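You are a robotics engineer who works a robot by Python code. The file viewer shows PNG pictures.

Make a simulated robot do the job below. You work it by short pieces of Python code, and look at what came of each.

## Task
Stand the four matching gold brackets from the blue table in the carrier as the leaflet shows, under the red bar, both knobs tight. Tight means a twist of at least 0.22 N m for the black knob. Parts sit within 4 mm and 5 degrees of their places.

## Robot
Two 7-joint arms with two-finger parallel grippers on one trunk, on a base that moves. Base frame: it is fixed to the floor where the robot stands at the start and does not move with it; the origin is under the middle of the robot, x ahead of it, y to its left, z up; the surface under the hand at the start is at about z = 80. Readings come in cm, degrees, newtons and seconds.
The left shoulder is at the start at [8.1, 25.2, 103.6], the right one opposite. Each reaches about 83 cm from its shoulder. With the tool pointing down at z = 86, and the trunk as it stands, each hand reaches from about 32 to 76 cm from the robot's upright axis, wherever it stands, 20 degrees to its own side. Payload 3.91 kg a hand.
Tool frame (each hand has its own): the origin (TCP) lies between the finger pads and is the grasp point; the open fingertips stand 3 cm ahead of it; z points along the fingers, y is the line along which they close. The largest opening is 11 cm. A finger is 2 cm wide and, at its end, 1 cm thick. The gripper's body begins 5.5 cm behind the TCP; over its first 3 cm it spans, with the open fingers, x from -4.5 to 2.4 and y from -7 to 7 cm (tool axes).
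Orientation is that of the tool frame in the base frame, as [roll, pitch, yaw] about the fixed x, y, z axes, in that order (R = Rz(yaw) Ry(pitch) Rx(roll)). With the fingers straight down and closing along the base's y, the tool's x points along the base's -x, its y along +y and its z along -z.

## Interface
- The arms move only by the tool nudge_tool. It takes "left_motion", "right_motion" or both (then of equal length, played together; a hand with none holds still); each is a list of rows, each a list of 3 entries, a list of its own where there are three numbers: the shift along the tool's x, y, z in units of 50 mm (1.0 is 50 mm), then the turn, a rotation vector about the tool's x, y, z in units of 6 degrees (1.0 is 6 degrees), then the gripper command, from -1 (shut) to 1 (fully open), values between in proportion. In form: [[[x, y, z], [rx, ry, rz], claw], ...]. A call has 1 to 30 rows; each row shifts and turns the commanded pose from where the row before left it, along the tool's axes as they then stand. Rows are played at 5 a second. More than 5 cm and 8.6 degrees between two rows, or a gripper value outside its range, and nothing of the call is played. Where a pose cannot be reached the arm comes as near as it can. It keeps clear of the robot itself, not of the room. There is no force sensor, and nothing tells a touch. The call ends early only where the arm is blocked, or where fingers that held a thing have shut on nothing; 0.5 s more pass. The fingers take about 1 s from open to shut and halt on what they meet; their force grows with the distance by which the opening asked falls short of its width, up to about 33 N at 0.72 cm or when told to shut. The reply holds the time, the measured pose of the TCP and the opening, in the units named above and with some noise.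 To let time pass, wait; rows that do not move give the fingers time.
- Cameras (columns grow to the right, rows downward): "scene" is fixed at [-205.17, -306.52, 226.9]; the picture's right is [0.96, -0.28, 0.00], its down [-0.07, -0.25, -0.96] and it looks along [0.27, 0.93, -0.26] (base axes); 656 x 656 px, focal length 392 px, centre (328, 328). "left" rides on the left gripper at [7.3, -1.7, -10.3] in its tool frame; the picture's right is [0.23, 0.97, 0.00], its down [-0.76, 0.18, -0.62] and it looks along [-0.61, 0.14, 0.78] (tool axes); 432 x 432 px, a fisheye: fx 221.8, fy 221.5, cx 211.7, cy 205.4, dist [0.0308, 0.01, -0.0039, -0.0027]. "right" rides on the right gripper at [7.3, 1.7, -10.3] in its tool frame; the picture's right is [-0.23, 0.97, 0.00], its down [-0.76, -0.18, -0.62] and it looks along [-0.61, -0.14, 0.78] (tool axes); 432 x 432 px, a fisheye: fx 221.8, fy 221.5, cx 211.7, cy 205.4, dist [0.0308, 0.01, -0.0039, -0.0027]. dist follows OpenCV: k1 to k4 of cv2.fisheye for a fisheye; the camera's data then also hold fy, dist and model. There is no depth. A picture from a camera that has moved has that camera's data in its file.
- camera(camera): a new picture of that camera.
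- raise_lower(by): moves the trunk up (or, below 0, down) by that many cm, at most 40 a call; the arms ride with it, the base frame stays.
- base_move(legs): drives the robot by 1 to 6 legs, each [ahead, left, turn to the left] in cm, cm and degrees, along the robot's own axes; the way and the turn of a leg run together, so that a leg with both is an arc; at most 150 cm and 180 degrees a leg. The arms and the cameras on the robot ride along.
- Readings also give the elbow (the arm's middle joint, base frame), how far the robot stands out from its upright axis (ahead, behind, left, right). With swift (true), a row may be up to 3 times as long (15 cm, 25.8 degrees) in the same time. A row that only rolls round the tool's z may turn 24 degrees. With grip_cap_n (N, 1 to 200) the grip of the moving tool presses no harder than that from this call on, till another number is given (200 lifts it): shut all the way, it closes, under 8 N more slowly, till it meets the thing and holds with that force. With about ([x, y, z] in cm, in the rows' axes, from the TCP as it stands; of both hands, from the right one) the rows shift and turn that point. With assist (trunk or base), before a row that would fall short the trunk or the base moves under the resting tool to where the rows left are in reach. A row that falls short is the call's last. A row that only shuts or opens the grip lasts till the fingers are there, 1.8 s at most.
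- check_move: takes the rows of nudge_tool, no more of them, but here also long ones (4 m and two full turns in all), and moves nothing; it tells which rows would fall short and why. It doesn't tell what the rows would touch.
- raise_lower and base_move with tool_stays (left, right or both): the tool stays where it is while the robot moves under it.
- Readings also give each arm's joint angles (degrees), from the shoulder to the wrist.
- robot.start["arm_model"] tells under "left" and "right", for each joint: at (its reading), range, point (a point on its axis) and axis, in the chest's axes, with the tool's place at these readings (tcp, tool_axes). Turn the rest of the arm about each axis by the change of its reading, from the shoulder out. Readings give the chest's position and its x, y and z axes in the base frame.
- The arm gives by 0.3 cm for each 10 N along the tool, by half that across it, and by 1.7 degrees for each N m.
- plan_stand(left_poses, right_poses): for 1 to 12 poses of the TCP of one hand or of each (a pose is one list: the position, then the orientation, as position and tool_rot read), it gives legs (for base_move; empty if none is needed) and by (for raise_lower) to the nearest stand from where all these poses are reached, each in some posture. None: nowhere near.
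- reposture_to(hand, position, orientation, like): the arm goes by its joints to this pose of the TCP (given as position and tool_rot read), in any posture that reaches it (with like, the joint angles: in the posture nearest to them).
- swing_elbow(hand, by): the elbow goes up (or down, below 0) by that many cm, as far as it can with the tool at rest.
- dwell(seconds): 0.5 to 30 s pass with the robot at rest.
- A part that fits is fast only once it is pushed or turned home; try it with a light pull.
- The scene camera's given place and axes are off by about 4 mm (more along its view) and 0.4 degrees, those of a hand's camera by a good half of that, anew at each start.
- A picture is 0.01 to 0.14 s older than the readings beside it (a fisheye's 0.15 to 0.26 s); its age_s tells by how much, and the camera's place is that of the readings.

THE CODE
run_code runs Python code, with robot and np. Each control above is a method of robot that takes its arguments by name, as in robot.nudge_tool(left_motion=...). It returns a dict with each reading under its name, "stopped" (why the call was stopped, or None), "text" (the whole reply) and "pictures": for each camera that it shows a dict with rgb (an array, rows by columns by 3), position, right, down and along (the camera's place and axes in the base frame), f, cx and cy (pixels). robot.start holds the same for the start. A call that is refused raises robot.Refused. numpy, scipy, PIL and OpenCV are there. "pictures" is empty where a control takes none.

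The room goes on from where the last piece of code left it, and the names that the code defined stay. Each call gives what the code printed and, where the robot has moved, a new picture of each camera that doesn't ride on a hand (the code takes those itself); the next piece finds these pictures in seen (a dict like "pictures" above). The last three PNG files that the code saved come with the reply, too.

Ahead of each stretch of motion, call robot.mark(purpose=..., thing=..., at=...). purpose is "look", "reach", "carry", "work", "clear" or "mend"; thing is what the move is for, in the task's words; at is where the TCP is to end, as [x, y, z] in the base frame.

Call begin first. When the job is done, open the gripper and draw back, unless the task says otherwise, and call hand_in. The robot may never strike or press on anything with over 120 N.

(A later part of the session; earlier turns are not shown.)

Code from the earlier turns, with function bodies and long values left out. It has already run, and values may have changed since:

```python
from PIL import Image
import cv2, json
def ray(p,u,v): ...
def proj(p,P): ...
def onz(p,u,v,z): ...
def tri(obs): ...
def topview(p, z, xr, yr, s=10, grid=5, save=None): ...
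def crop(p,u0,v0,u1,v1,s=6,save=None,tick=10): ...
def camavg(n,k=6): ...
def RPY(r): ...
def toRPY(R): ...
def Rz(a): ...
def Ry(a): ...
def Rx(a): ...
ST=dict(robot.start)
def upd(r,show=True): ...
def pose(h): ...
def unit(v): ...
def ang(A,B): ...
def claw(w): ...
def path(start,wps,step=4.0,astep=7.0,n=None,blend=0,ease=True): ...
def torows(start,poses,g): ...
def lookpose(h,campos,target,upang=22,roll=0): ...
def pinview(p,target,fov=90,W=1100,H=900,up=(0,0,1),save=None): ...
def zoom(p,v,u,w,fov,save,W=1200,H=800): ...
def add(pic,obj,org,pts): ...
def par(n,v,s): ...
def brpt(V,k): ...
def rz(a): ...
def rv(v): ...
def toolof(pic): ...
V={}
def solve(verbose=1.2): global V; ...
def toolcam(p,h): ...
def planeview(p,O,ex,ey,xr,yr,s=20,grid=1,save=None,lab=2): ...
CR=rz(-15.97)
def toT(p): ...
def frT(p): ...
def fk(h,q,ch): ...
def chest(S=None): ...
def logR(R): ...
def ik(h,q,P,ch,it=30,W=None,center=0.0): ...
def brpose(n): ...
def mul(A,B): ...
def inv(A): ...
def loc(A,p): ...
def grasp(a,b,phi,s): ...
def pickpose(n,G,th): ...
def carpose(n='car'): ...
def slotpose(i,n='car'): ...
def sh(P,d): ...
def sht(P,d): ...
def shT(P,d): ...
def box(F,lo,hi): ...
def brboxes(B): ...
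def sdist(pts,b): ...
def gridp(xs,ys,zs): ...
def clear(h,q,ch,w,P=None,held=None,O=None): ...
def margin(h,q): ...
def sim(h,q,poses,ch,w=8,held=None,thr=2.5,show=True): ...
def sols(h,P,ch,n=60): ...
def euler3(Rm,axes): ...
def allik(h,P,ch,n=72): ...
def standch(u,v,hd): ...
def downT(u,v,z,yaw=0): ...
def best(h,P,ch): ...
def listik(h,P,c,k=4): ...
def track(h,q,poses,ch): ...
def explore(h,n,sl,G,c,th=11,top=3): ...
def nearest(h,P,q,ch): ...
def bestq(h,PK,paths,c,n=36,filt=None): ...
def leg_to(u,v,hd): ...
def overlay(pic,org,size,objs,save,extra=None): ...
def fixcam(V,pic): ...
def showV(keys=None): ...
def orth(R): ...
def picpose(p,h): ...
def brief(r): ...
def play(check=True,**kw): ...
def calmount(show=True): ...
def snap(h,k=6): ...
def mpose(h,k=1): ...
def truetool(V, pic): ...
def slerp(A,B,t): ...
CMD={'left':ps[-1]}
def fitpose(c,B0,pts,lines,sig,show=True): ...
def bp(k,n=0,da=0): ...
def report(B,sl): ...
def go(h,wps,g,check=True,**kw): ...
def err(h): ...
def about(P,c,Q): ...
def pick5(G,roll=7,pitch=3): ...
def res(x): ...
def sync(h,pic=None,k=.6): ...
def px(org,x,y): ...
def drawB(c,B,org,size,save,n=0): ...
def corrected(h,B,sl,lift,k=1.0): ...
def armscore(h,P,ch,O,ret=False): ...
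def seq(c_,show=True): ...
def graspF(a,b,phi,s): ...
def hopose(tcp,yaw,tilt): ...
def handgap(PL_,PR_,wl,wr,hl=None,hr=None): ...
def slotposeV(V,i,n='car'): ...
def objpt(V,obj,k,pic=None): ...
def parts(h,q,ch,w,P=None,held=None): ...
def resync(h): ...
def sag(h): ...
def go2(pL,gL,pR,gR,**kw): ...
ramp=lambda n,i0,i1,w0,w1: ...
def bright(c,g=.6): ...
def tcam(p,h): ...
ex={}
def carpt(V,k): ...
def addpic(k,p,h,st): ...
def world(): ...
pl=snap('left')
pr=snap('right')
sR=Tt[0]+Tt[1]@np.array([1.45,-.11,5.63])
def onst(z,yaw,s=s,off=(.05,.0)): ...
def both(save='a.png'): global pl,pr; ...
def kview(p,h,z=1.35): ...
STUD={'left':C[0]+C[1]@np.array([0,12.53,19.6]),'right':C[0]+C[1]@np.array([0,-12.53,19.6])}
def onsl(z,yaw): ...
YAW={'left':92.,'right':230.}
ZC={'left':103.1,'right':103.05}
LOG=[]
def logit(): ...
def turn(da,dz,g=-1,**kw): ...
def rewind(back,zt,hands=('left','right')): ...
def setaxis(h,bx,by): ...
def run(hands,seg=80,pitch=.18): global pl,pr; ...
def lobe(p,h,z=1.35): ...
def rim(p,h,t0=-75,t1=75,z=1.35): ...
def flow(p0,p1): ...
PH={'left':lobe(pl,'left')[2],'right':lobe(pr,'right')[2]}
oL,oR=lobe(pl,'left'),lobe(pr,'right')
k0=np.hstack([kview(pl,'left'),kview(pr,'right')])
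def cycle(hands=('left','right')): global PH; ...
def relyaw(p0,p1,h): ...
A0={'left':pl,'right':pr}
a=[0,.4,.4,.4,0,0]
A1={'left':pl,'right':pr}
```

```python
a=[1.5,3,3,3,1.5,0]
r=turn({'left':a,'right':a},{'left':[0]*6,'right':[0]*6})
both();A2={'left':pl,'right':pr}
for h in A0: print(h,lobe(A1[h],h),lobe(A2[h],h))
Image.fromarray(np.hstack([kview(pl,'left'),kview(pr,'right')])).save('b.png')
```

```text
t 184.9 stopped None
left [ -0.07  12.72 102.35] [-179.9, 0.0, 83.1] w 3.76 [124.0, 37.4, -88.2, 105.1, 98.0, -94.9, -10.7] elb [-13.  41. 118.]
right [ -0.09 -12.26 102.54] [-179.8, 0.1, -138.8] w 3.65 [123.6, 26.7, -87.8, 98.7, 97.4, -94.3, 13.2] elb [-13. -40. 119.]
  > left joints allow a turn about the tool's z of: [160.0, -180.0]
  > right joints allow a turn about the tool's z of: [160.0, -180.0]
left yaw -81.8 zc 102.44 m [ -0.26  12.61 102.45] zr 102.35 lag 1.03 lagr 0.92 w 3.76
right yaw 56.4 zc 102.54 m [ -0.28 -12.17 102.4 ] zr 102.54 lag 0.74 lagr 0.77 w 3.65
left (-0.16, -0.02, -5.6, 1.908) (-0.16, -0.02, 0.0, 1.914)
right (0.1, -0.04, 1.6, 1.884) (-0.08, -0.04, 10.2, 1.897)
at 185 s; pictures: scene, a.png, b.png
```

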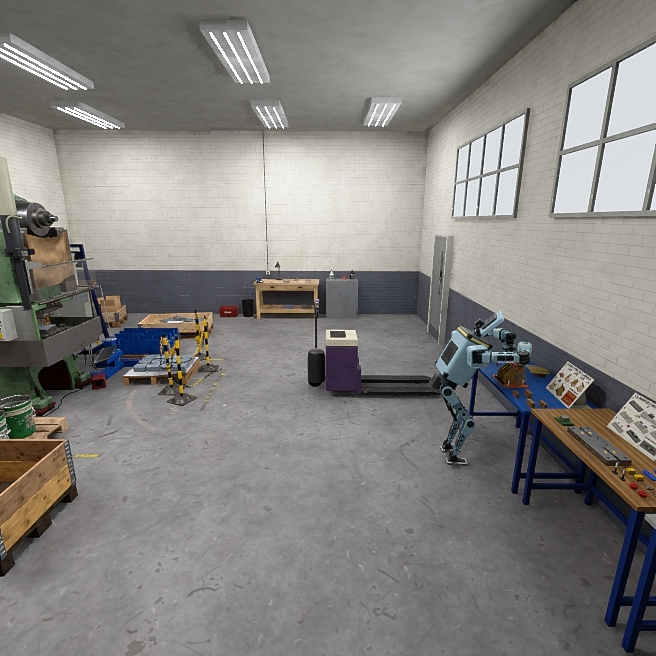

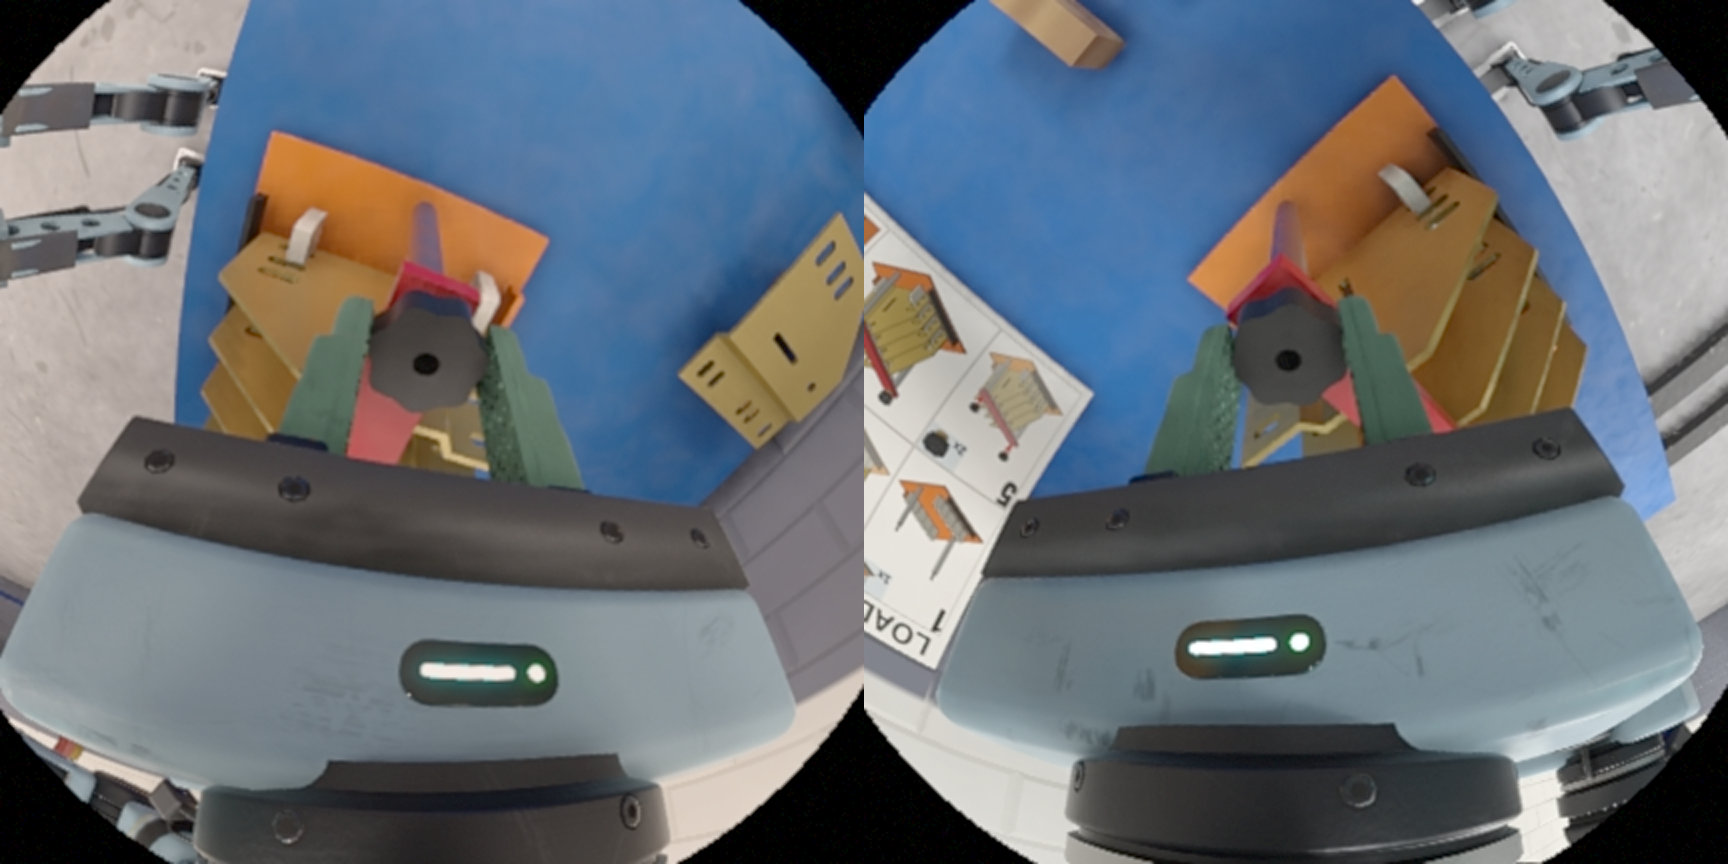

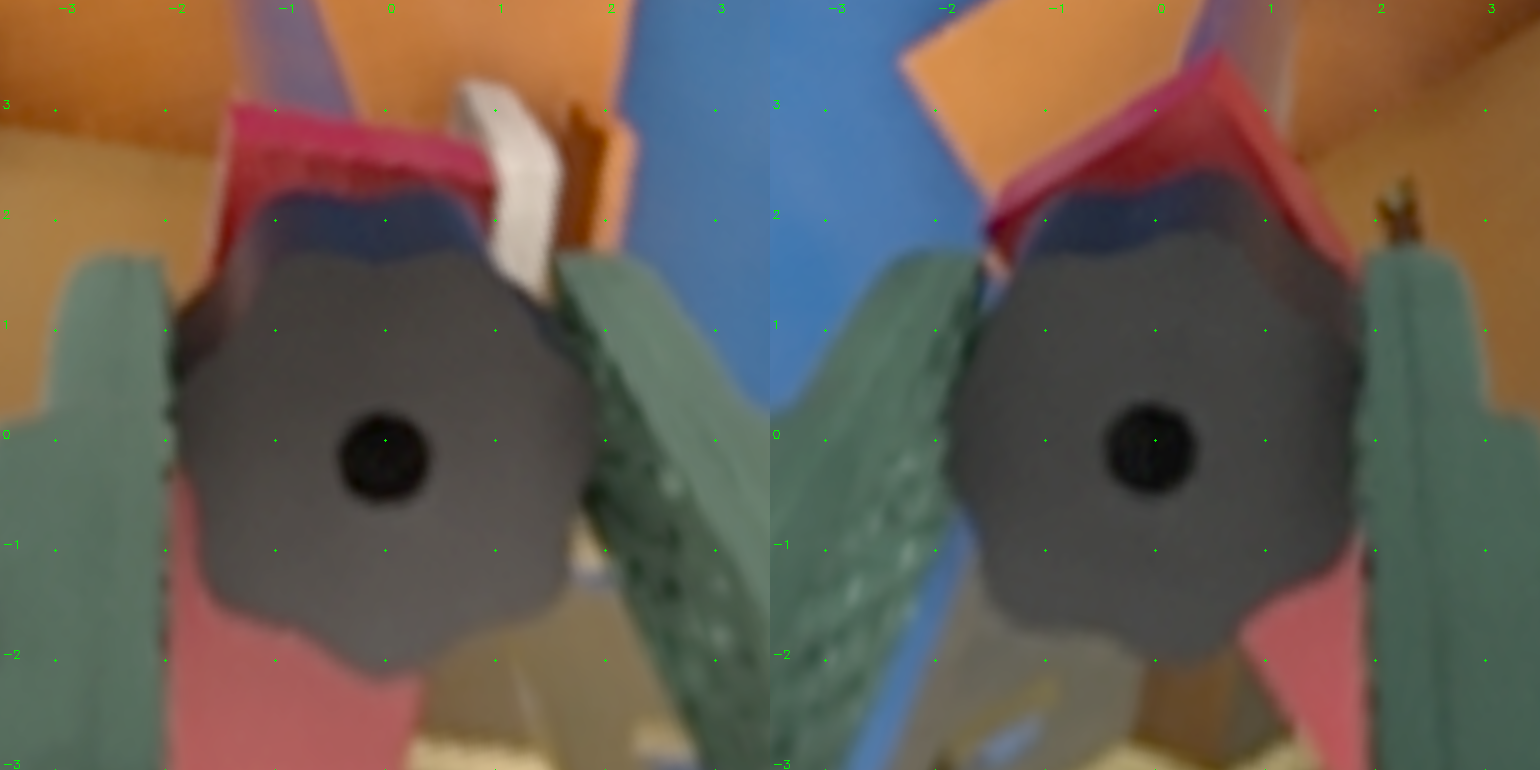

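```python
a=[1.5,2.5,2.5,1.5,0]
r=turn({'right':a},{'right':[0]*5})
both();A3={'left':pl,'right':pr}
for h in A0: print(h,lobe(A2[h],h),lobe(A3[h],h))
if LOG[-1][4][2]>.6 and LOG[-2][4][2]>.6:
    robot.mark(purpose='clear',thing='both black knobs',at=CMD['right'][0].round(1).tolist())
    r=turn({'left':[0,0],'right':[0,0]},{'left':[0,0],'right':[0,0]},claw(6.5))
    both();A4={'left':pl,'right':pr}
    for h in A0: print(h,'spring-back',relyaw(A3[h],A4[h],h),lobe(A3[h],h),lobe(A4[h],h))
Image.fromarray(np.hstack([kview(pl,'left'),kview(pr,'right')])).save('b.png')
```

```text
t 186.2 stopped None
left [ -0.07  12.71 102.35] [-179.8, -0.2, 82.7] w 3.76 [124.0, 37.4, -88.2, 105.1, 98.0, -94.9, -11.1] elb [-13.  41. 118.]
right [ -0.08 -12.23 102.53] [-179.8, 0.3, -146.5] w 3.65 [123.7, 26.7, -87.9, 98.8, 97.2, -94.3, 20.9] elb [-13. -40. 119.]
  > right joints allow a turn about the tool's z of: [150.0, -190.0]
left yaw -81.8 zc 102.44 m [ -0.32  12.59 102.39] zr 102.35 lag 0.52 lagr 0.52 w 3.76
right yaw 48.4 zc 102.54 m [ -0.28 -12.2  102.55] zr 102.53 lag 1.18 lagr 1.07 w 3.65
left (-0.16, -0.02, 0.0, 1.914) (-0.16, -0.02, 0.5, 1.912)
right (-0.08, -0.04, 10.2, 1.897) (-0.05, -0.05, 12.7, 1.903)
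at 186 s; pictures: scene, a.png, b.png
```

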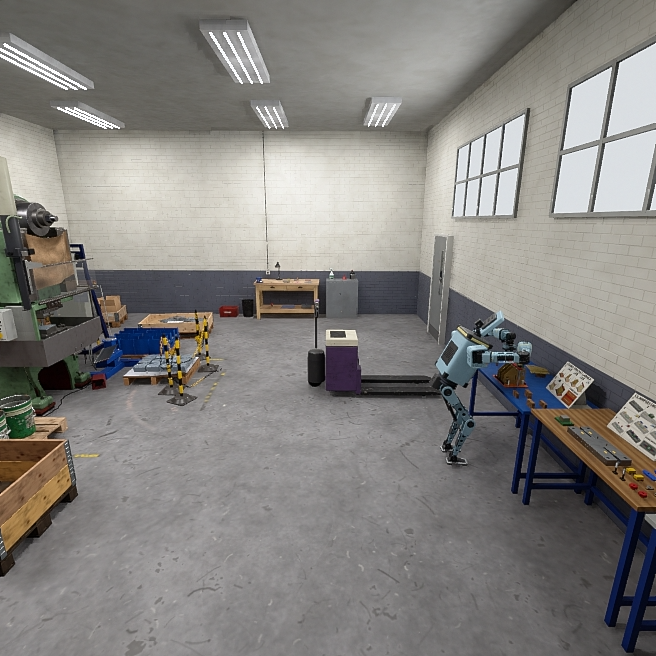

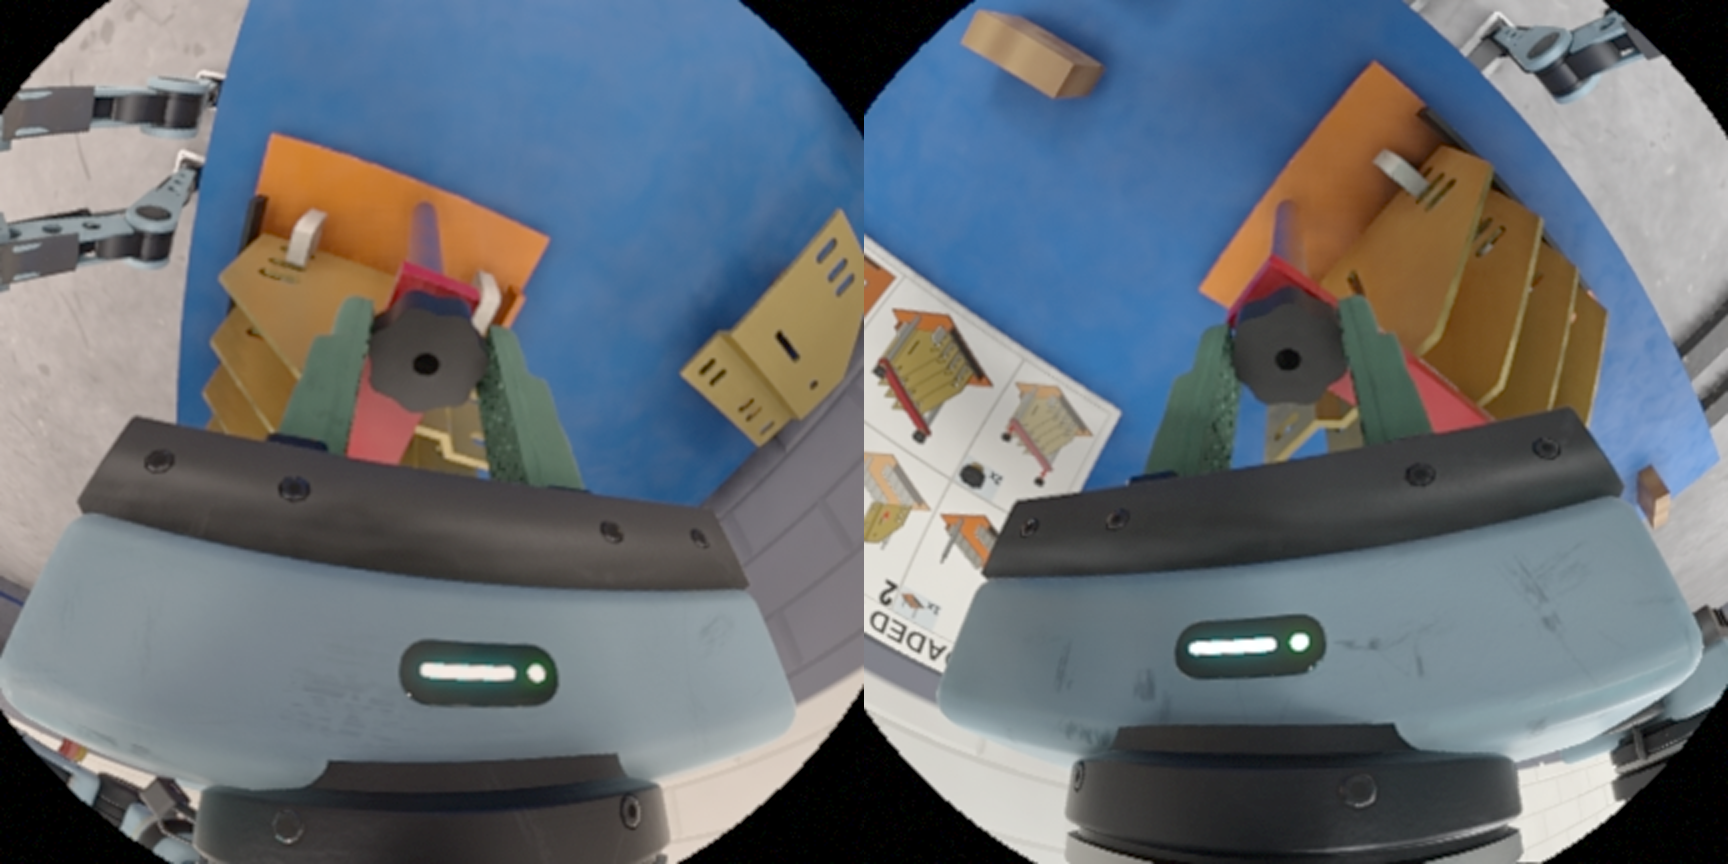

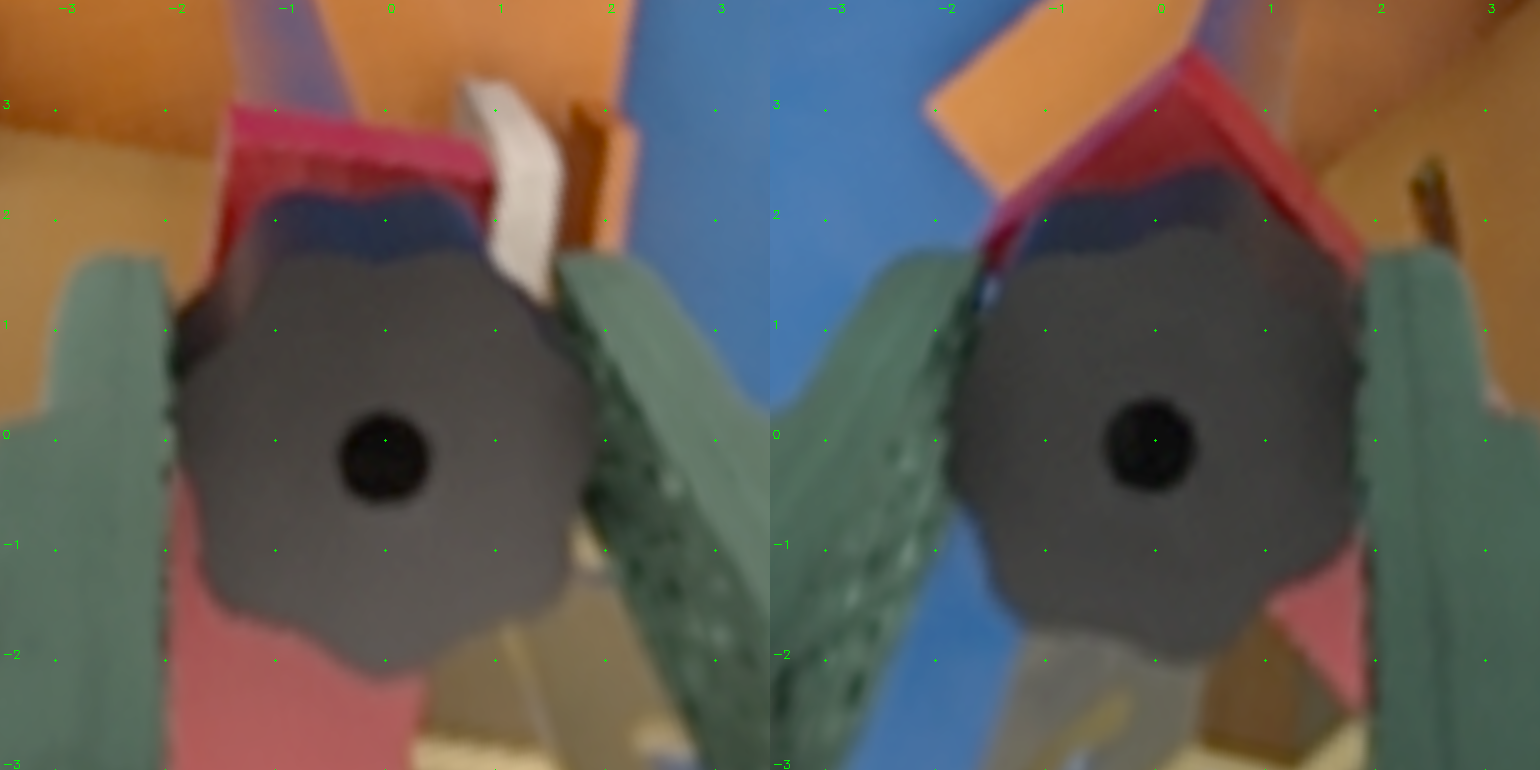

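```python
robot.mark(purpose='clear',thing='both black knobs',at=CMD['right'][0].round(1).tolist())
r=turn({'left':[0,0],'right':[0,0]},{'left':[0,0],'right':[0,0]},claw(6.5))
both();A4={'left':pl,'right':pr}
print('left spring-back since last twist',relyaw(A2['left'],A4['left'],'left'),lobe(A2['left'],'left'),lobe(A4['left'],'left'))
print('right spring-back',relyaw(A3['right'],A4['right'],'right'),lobe(A3['right'],'right'),lobe(A4['right'],'right'))
Image.fromarray(np.hstack([kview(pl,'left'),kview(pr,'right')])).save('b.png')
```

```text
t 187.2 stopped None
left [ -0.08  12.7  102.34] [-179.8, -0.2, 82.1] w 6.46 [124.0, 37.4, -88.2, 105.0, 98.0, -94.9, -11.7] elb [-13.  41. 118.]
right [ -0.33 -12.32 102.51] [-179.7, 0.3, -147.5] w 6.44 [123.7, 26.8, -87.9, 99.0, 97.3, -94.2, 22.0] elb [-14. -40. 119.]
  > left joints allow a turn about the tool's z of: [160.0, -180.0]
  > right joints allow a turn about the tool's z of: [150.0, -190.0]
left yaw -81.8 zc 102.44 m [ -0.28  12.71 102.37] zr 102.34 lag 0.07 lagr -0.08 w 6.46
right yaw 48.4 zc 102.54 m [ -0.38 -12.17 102.43] zr 102.51 lag -0.01 lagr 0.07 w 6.44
left spring-back since last twist (0.74, 0.997) (-0.16, -0.02, 0.0, 1.914) (-0.15, -0.02, 1.3, 1.911)
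right spring-back (1.08, 0.9962) (-0.05, -0.05, 12.7, 1.903) (-0.12, -0.11, 13.6, 1.906)
at 187 s; pictures: scene, a.png, b.png
```

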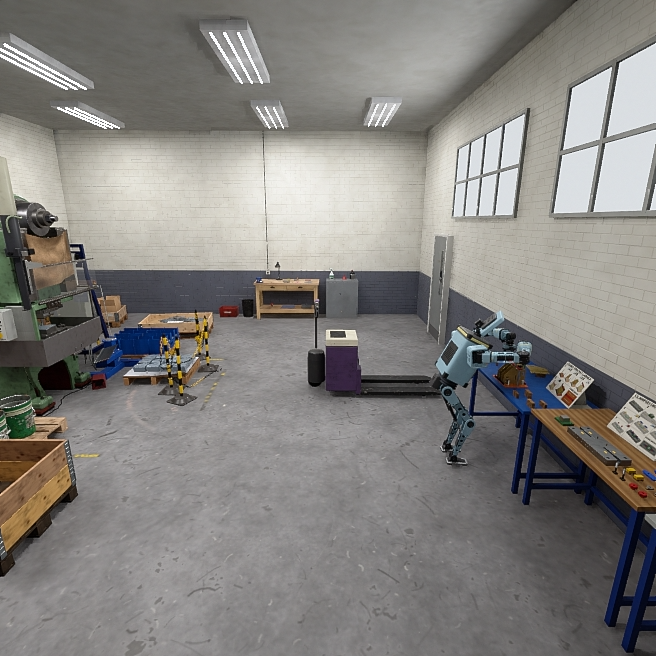

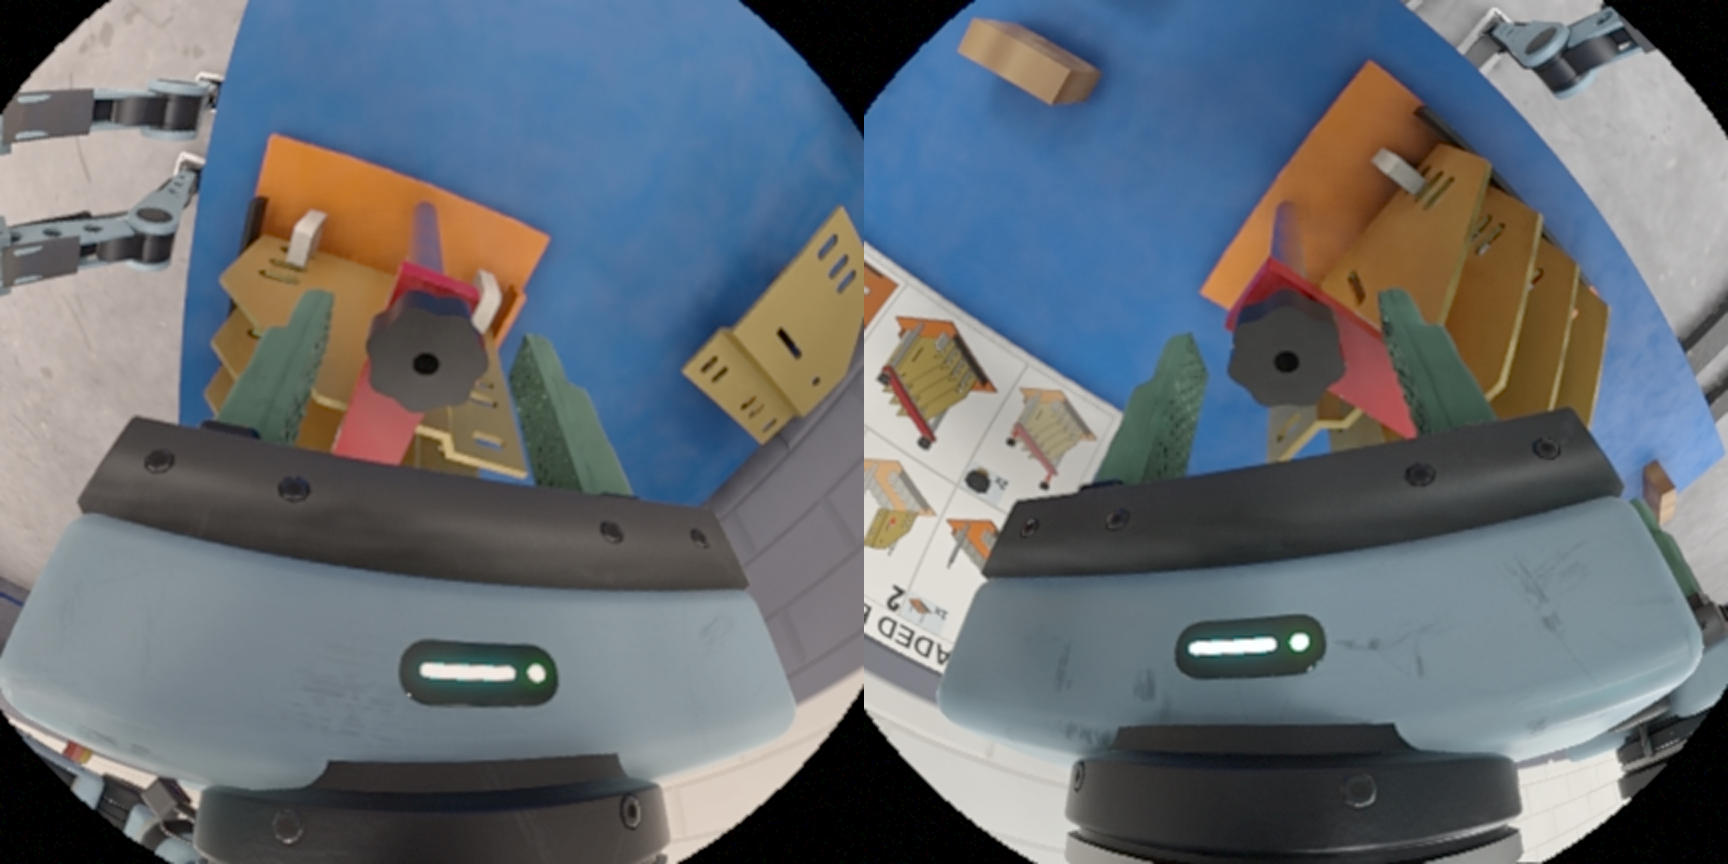

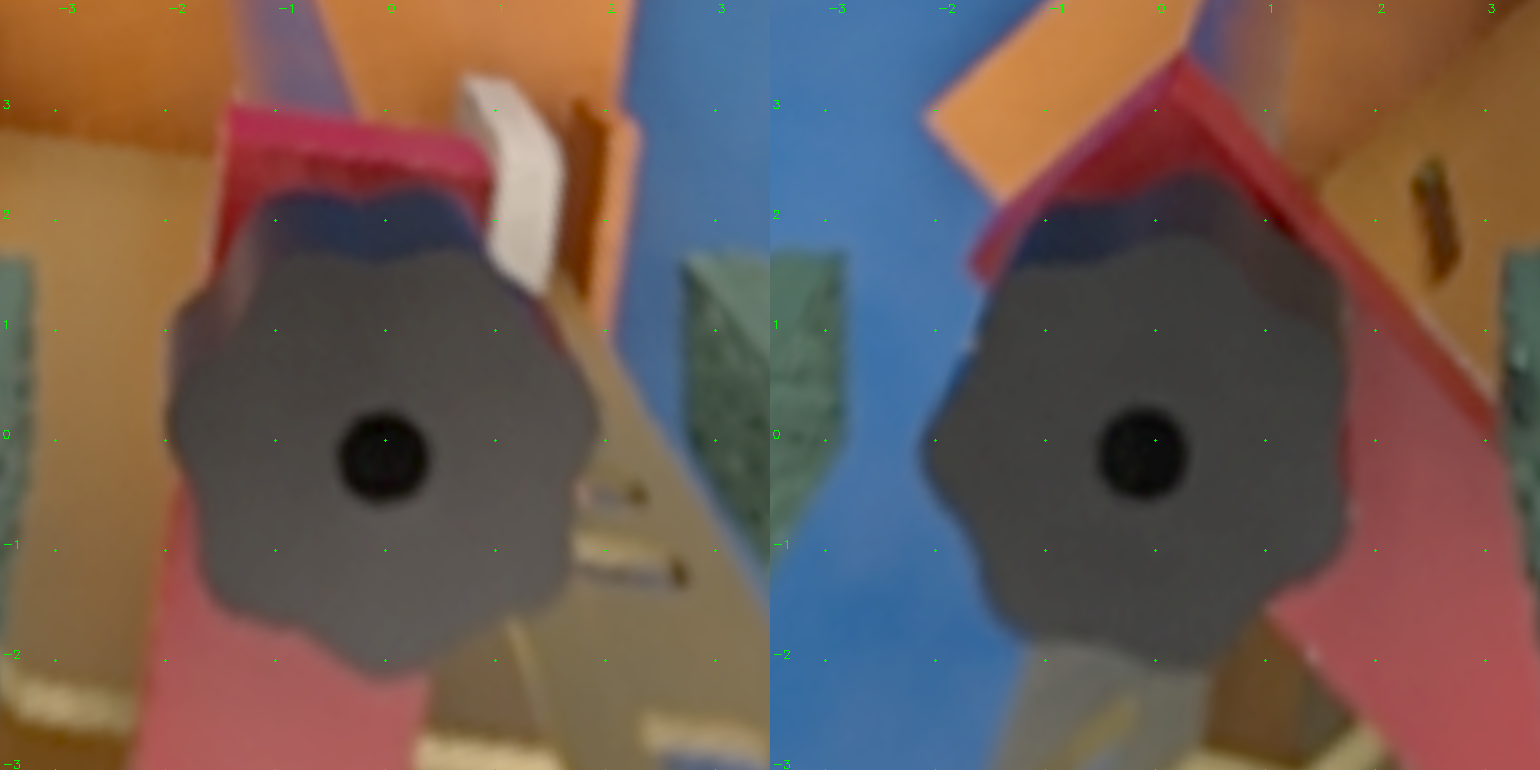

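```python
def tilt(P,a): return P[0],P[1]@Ry(a)
C=carpose()
keyp={'kL':STUD['left'],'kR':STUD['right'],'NL':C[0]+C[1]@[-12.4,14.7,0],'NR':C[0]+C[1]@[-12.4,-14.7,0],'FL':C[0]+C[1]@[9.4,14.7,0],'top':C[0]+C[1]@[9,0,17]}
for a in (0,-15,-25):
    EL=tilt(downT(-10,28,109,-58),a);ER=tilt(downT(-14,-24,109,42),a)
    print(a,EL[1][:,2]@CR)
    for h,E in(('left',EL),('right',ER)):
        print(h,{k:proj(tcam(pl if h=='left' else pr,h),loc(E,X)).round(0).tolist() for k,X in keyp.items()})
    pL=path(CMD['left'],[sh(CMD['left'],[0,0,4.5]),EL],blend=.8,n=9);pR=path(CMD['right'],[sh(CMD['right'],[0,0,4.5]),ER],blend=.8,n=9)
    sim('left',ST['left_joint angles'],pL,chest(),w=8,thr=4);sim('right',ST['right_joint angles'],pR,chest(),w=8,thr=4)
    print(robot.check_move(left_motion=torows(CMD['left'],pL,1),right_motion=torows(CMD['right'],pR,1))['text'][:300])
print([toT(P[0]).round(1) for P in pL]);print([toT(P[0]).round(1) for P in pR])
```

```text
0 [ 0.  0. -1.]
left {'kL': [184.0, 259.0], 'kR': [110.0, 305.0], 'NL': [152.0, 138.0], 'NR': [89.0, 219.0], 'FL': [230.0, 203.0], 'top': [179.0, 294.0]}
right {'kL': [337.0, 288.0], 'kR': [236.0, 257.0], 'NL': [348.0, 193.0], 'NR': [253.0, 129.0], 'FL': [292.0, 247.0], 'top': [262.0, 288.0]}
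 q [ 133.   68.  -83.  125.  109. -104.    4.] err 0.000 marg 11.0 J6 jstep 5 elbowT [-26.  53. 119.] {('finger', 'posts'): 3.6, ('finger', 'bar'): 3.1}
 q [ 132.   54.  -80.  130.  112. -101.   35.] err 0.000 marg 14.0 J6 jstep 6 elbowT [-24. -52. 121.] {('finger', 'posts'): 3.6, ('finger', 'bar'): 2.3, ('finger', 'br5'): 3.4}
every row is in reach
-15 [ 0.14 -0.22 -0.97]
left {'kL': [189.0, 224.0], 'kR': [120.0, 260.0], 'NL': [159.0, 97.0], 'NR': [98.0, 175.0], 'FL': [239.0, 162.0], 'top': [185.0, 251.0]}
right {'kL': [326.0, 246.0], 'kR': [231.0, 223.0], 'NL': [340.0, 152.0], 'NR': [245.0, 89.0], 'FL': [283.0, 201.0], 'top': [255.0, 246.0]}
 q [129.  77. -79. 129. 109. -92.  -1.] err 0.000 marg 15.0 J4 jstep 7 elbowT [-31.  55. 118.] {('finger', 'posts'): 3.6, ('finger', 'bar'): 3.1}
 q [130.  62. -76. 137. 106. -90.  33.] err 0.000 marg 7.0 J4 jstep 7 elbowT [-27. -55. 119.] {('finger', 'posts'): 3.6, ('finger', 'bar'): 2.3, ('finger', 'br5'): 3.4}
every row is in reach
-25 [ 0.22 -0.36 -0.91]
left {'kL': [193.0, 201.0], 'kR': [126.0, 231.0], 'NL': [164.0, 69.0], 'NR': [103.0, 146.0], 'FL': [246.0, 135.0], 'top': [190.0, 223.0]}
right {'kL': [320.0, 219.0], 'kR': [227.0, 200.0], 'NL': [336.0, 125.0], 'NR': [240.0, 61.0], 'FL': [277.0, 171.0], 'top': [250.0, 218.0]}
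 q [126.  83. -76. 131. 109. -82.  -5.] err 0.000 marg 13.0 J4 jstep 8 elbowT [-34.  56. 116.] {('finger', 'posts'): 3.6, ('finger', 'bar'): 3.1}
 q [127.  69. -74. 142. 101. -82.  32.] err 0.000 marg 2.0 J4 jstep 8 elbowT [-31. -57. 118.] {('finger', 'posts'): 3.6, ('finger', 'bar'): 2.3, ('finger', 'br5'): 3.4}
every row is in reach
[array([ -0.3,  12.8, 104. ]), array([ -0.8,  13.4, 106.2]), array([ -1.8,  15.1, 107.3]), array([ -3.3,  17.5, 107.6]), array([ -4.8,  19.8, 107.9]), array([ -6.3,  22.1, 108.2]), array([ -7.8,  24.5, 108.5]), array([ -9.3,  26.8, 108.8]), array([-10.,  28., 109.])]
[array([ -0.4, -12.4, 103.9]), array([ -0.9, -12.9, 106.1]), array([ -2.3, -14.1, 107.3]), array([ -4.4, -15.9, 107.6]), array([ -6.5, -17.7, 107.9]), array([ -8.7, -19.5, 108.2]), array([-10.8, -21.3, 108.5]), array([-12.9, -23.1, 108.8]), array([-14., -24., 109.])]
at 187 s; pictures: scene
```

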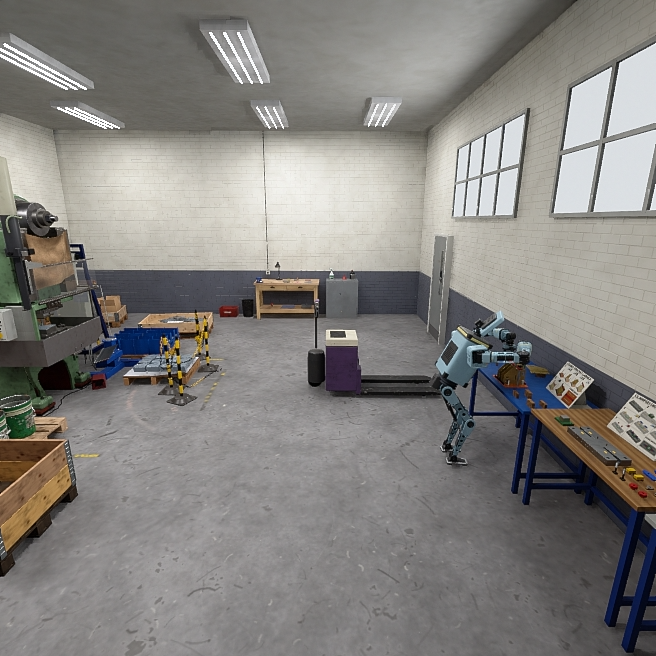

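```python
EL=tilt(downT(-8,27,109,-60),-30);ER=tilt(downT(-8,-26,109,52),-30)
pL=path(CMD['left'],[sh(CMD['left'],[0,0,4.8]),EL],blend=.7,n=9);pR=path(CMD['right'],[sh(CMD['right'],[0,0,4.8]),ER],blend=.7,n=9)
pL+=[pL[-1]];pR+=[pR[-1]]
sim('left',ST['left_joint angles'],pL,chest(),w=8,thr=4);sim('right',ST['right_joint angles'],pR,chest(),w=8,thr=4)
g=ramp(10,1,6,6.5,11)
robot.mark(purpose='clear',thing='carrier with both black knobs',at=ER[0].round(1).tolist())
r=go2(pL,g,pR,g)
both();addpic('L34',pl,'left','sB');addpic('R26',pr,'right','sB')
overlay('L34',(70,30,5),(230,200),['car'],'b.png',ex)
overlay('R26',(150,30,5),(230,200),['car'],'c.png',ex)
```

```text
q [123.  82. -76. 129. 110. -77.  -9.] err 0.000 marg 15.0 J4 jstep 7 elbowT [-34.  56. 116.] {('finger', 'posts'): 3.6, ('finger', 'bar'): 3.2}
 q [121.  70. -73. 130. 101. -76.   8.] err 0.000 marg 14.0 J4 jstep 7 elbowT [-31. -58. 117.] {('finger', 'posts'): 3.6, ('finger', 'bar'): 2.3, ('finger', 'br5'): 3.4}
t 189.6 stopped None
left [ -7.99  26.99 109.09] [179.8, 29.9, 103.6] w 11.02 [123.5, 82.2, -74.9, 128.4, 109.9, -77.1, -9.4] elb [-33.  56. 116.]
right [ -7.9  -25.77 108.85] [-179.6, 30.1, -143.9] w 10.99 [120.8, 70.0, -72.4, 130.3, 101.0, -75.7, 8.5] elb [-31. -58. 116.]
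  > left joints allow a turn about the tool's z of: [160.0, -180.0]
  > right joints allow a turn about the tool's z of: [160.0, -180.0]
left meas-cmd (table axes) [ 0.07 -0.3   0.11] rot [ 0.2  -0.11 -0.22]
right meas-cmd (table axes) [ 0.01  0.16 -0.09] rot [-0.1  -0.42 -0.12]
L34 (70, 30, 5) {'car.NR': (175, 494), 'car.NL': (457, 78), 'car.FL': (905, 413), 'car.FR': (516, 661), 'car.kR': (201, 483), 'car.kL': (393, 203), 'car.oL': (816, 492), 'car.oR': (547, 660), 'car.f1': (434, 364), 'car.f2': (377, 429), 'car.f3': (330, 485), 'car.f4': (289, 534), 'car.r1': (691, 543), 'car.r2': (624, 587), 'car.r3': (566, 626), 'car.r4': (515, 660), 'car.pRb': (393, 576), 'car.pRs': (311, 865), 'car.pRt': (297, 919), 'car.pLb': (701, 305), 'car.pLs': (634, 673), 'car.pLt': (621, 755), '1P1': (308, 393), '1P2': (456, 698), '1P3': (613, 772), '1P5': (699, 829), '2P1': (259, 462), '2P2': (393, 743), '2P3': (540, 807), '2P5': (625, 857), '3P1': (218, 522), '3P2': (342, 781), '3P3': (479, 837), '3P5': (562, 881), '4P1': (185, 573), '4P2': (299, 812), '4P3': (428, 862), '4P5': (507, 901), 'hR': (307, 882)}
R26 (150, 30, 5) {'car.NR': (579, 32), 'car.NL': (929, 432), 'car.FL': (596, 626), 'car.FR': (175, 410), 'car.kR': (662, 153), 'car.kL': (898, 424), 'car.oL': (563, 627), 'car.oR': (271, 480), 'car.f1': (810, 484), 'car.f2': (762, 436), 'car.f3': (705, 383), 'car.f4': (638, 322), 'car.r1': (569, 613), 'car.r2': (509, 580), 'car.r3': (441, 544), 'car.r4': (363, 504), 'car.pRb': (365, 285), 'car.pRs': (446, 652), 'car.pRt': (462, 733), 'car.pLb': (713, 532), 'car.pLs': (810, 824), 'car.pLt': (825, 879), '1P1': (917, 516), '1P2': (814, 770), '1P3': (688, 827), '1P5': (586, 863), '2P1': (876, 466), '2P2': (765, 741), '2P3': (631, 805), '2P5': (524, 844), '3P1': (826, 408), '3P2': (706, 706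), '3P3': (564, 779), '3P5': (451, 822), '4P1': (764, 341), '4P2': (634, 665), '4P3': (484, 748), '4P5': (366, 797), 'hR': (451, 677)}
at 190 s; pictures: scene, a.png, b.png, c.png
```

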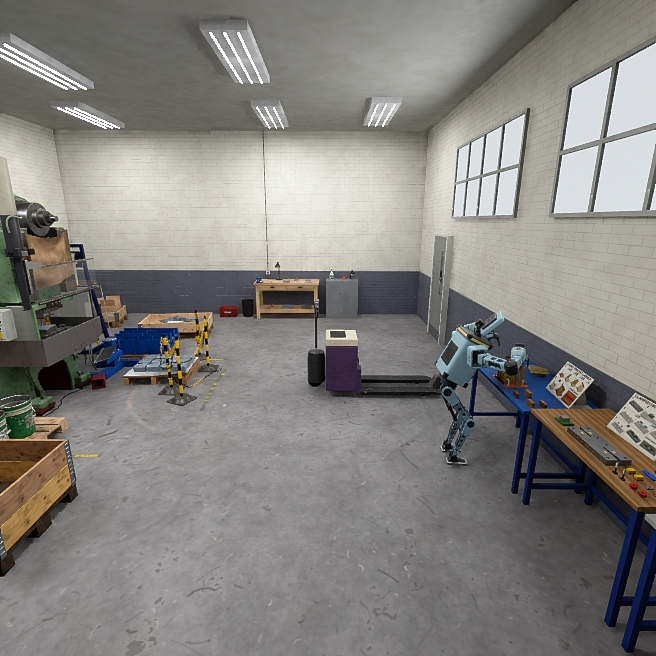

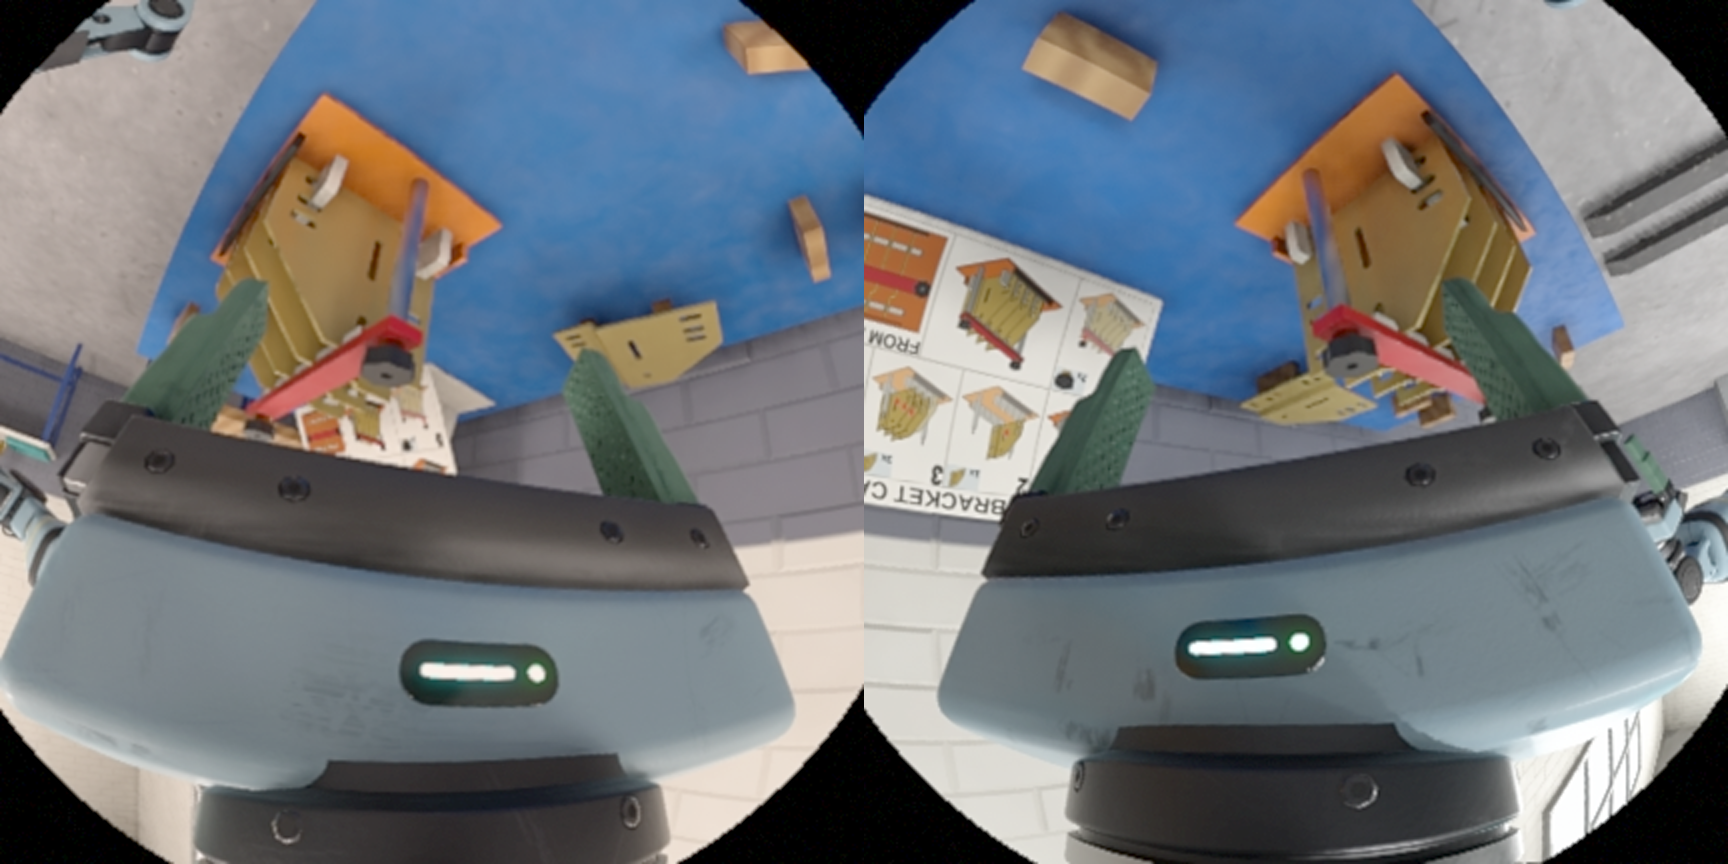

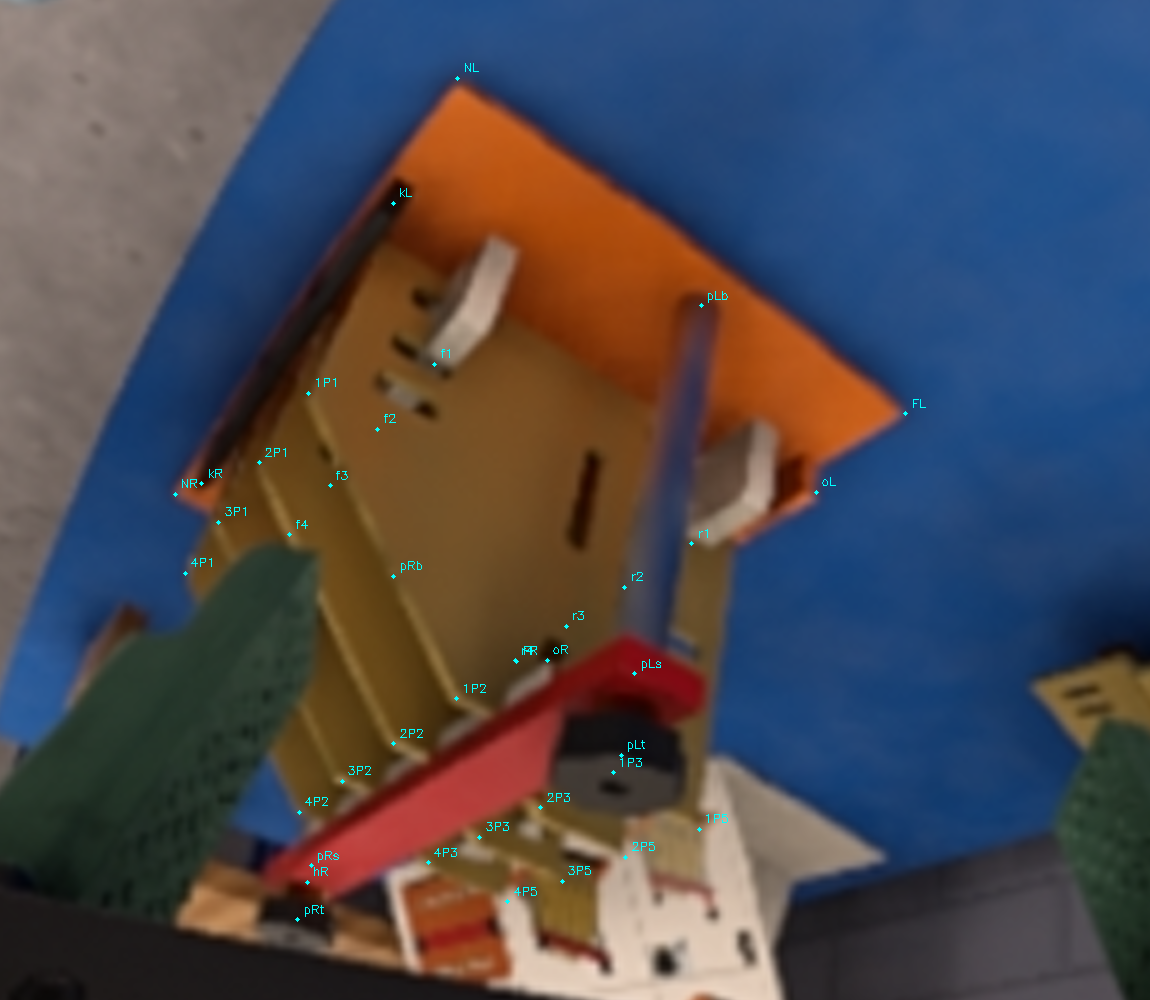

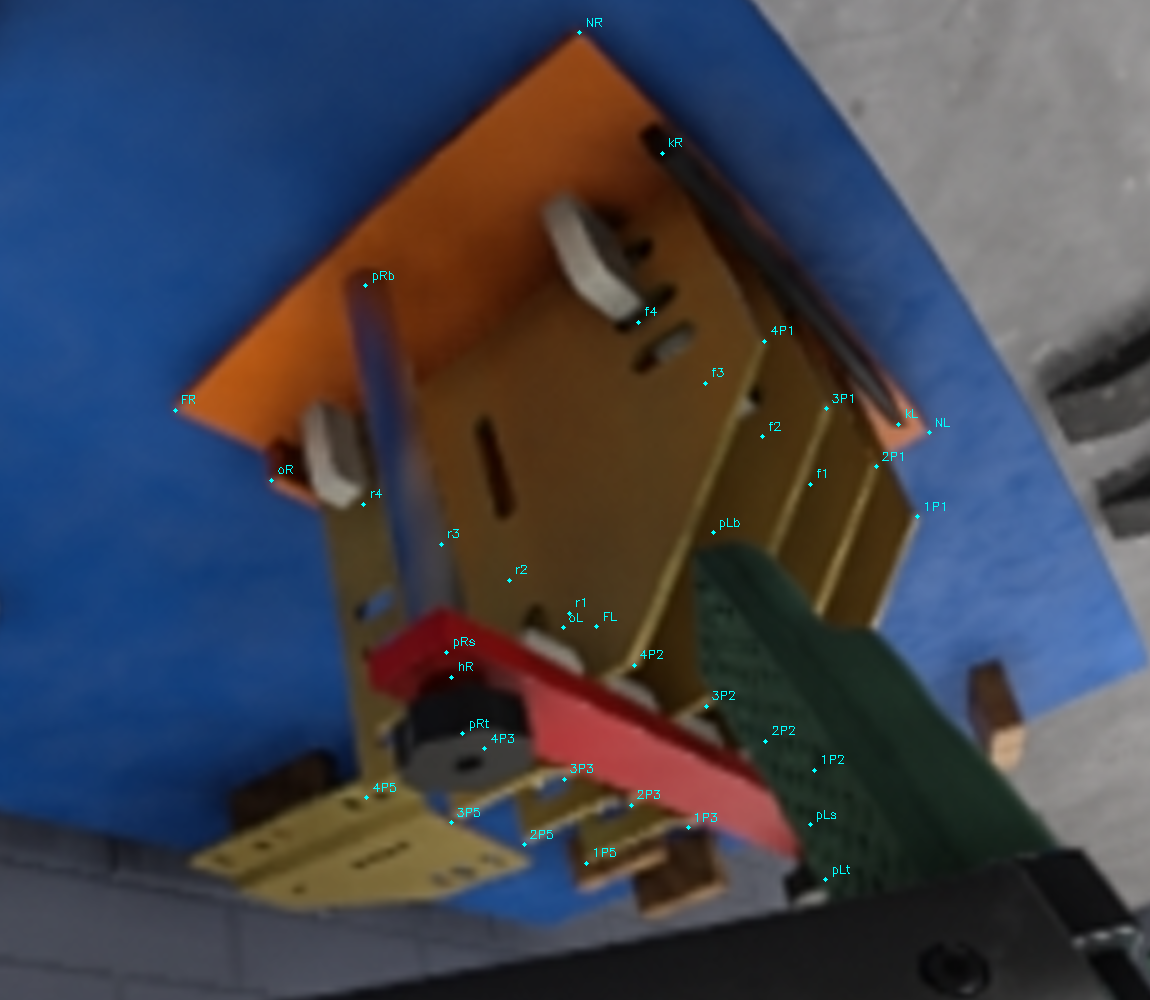

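```python
C=carpose()
for pic,org,xy,s in(('L34',(70,30,5),(613,789),1),('R26',(150,30,5),(469,765),-1)):
    c=fixcam(V,pic);uv=np.array(org[:2])+np.array(xy)/org[2]
    zs=np.arange(19,22,.01);d=[np.linalg.norm(proj(c,C[0]+C[1]@[0,s*12.53,z])-uv) for z in zs]
    print(pic,'knob top above carrier floor',zs[np.argmin(d)].round(2),'res px',round(min(d),2))
def up(p,b,s): return cv2.resize(bright(p)['rgb'][b[1]:b[3],b[0]:b[2]][::-1,::-1],None,fx=s,fy=s,interpolation=cv2.INTER_CUBIC)
Image.fromarray(np.hstack([up(pl,(95,40,265,230),5),up(pr,(175,30,345,220),5)])).save('a.png')
Image.fromarray(up(pr,(0,95,155,260),6)).save('b.png')
```

```text
L34 knob top above carrier floor 20.6 res px 0.44
R26 knob top above carrier floor 20.51 res px 0.11
at 190 s; pictures: a.png, b.png
```

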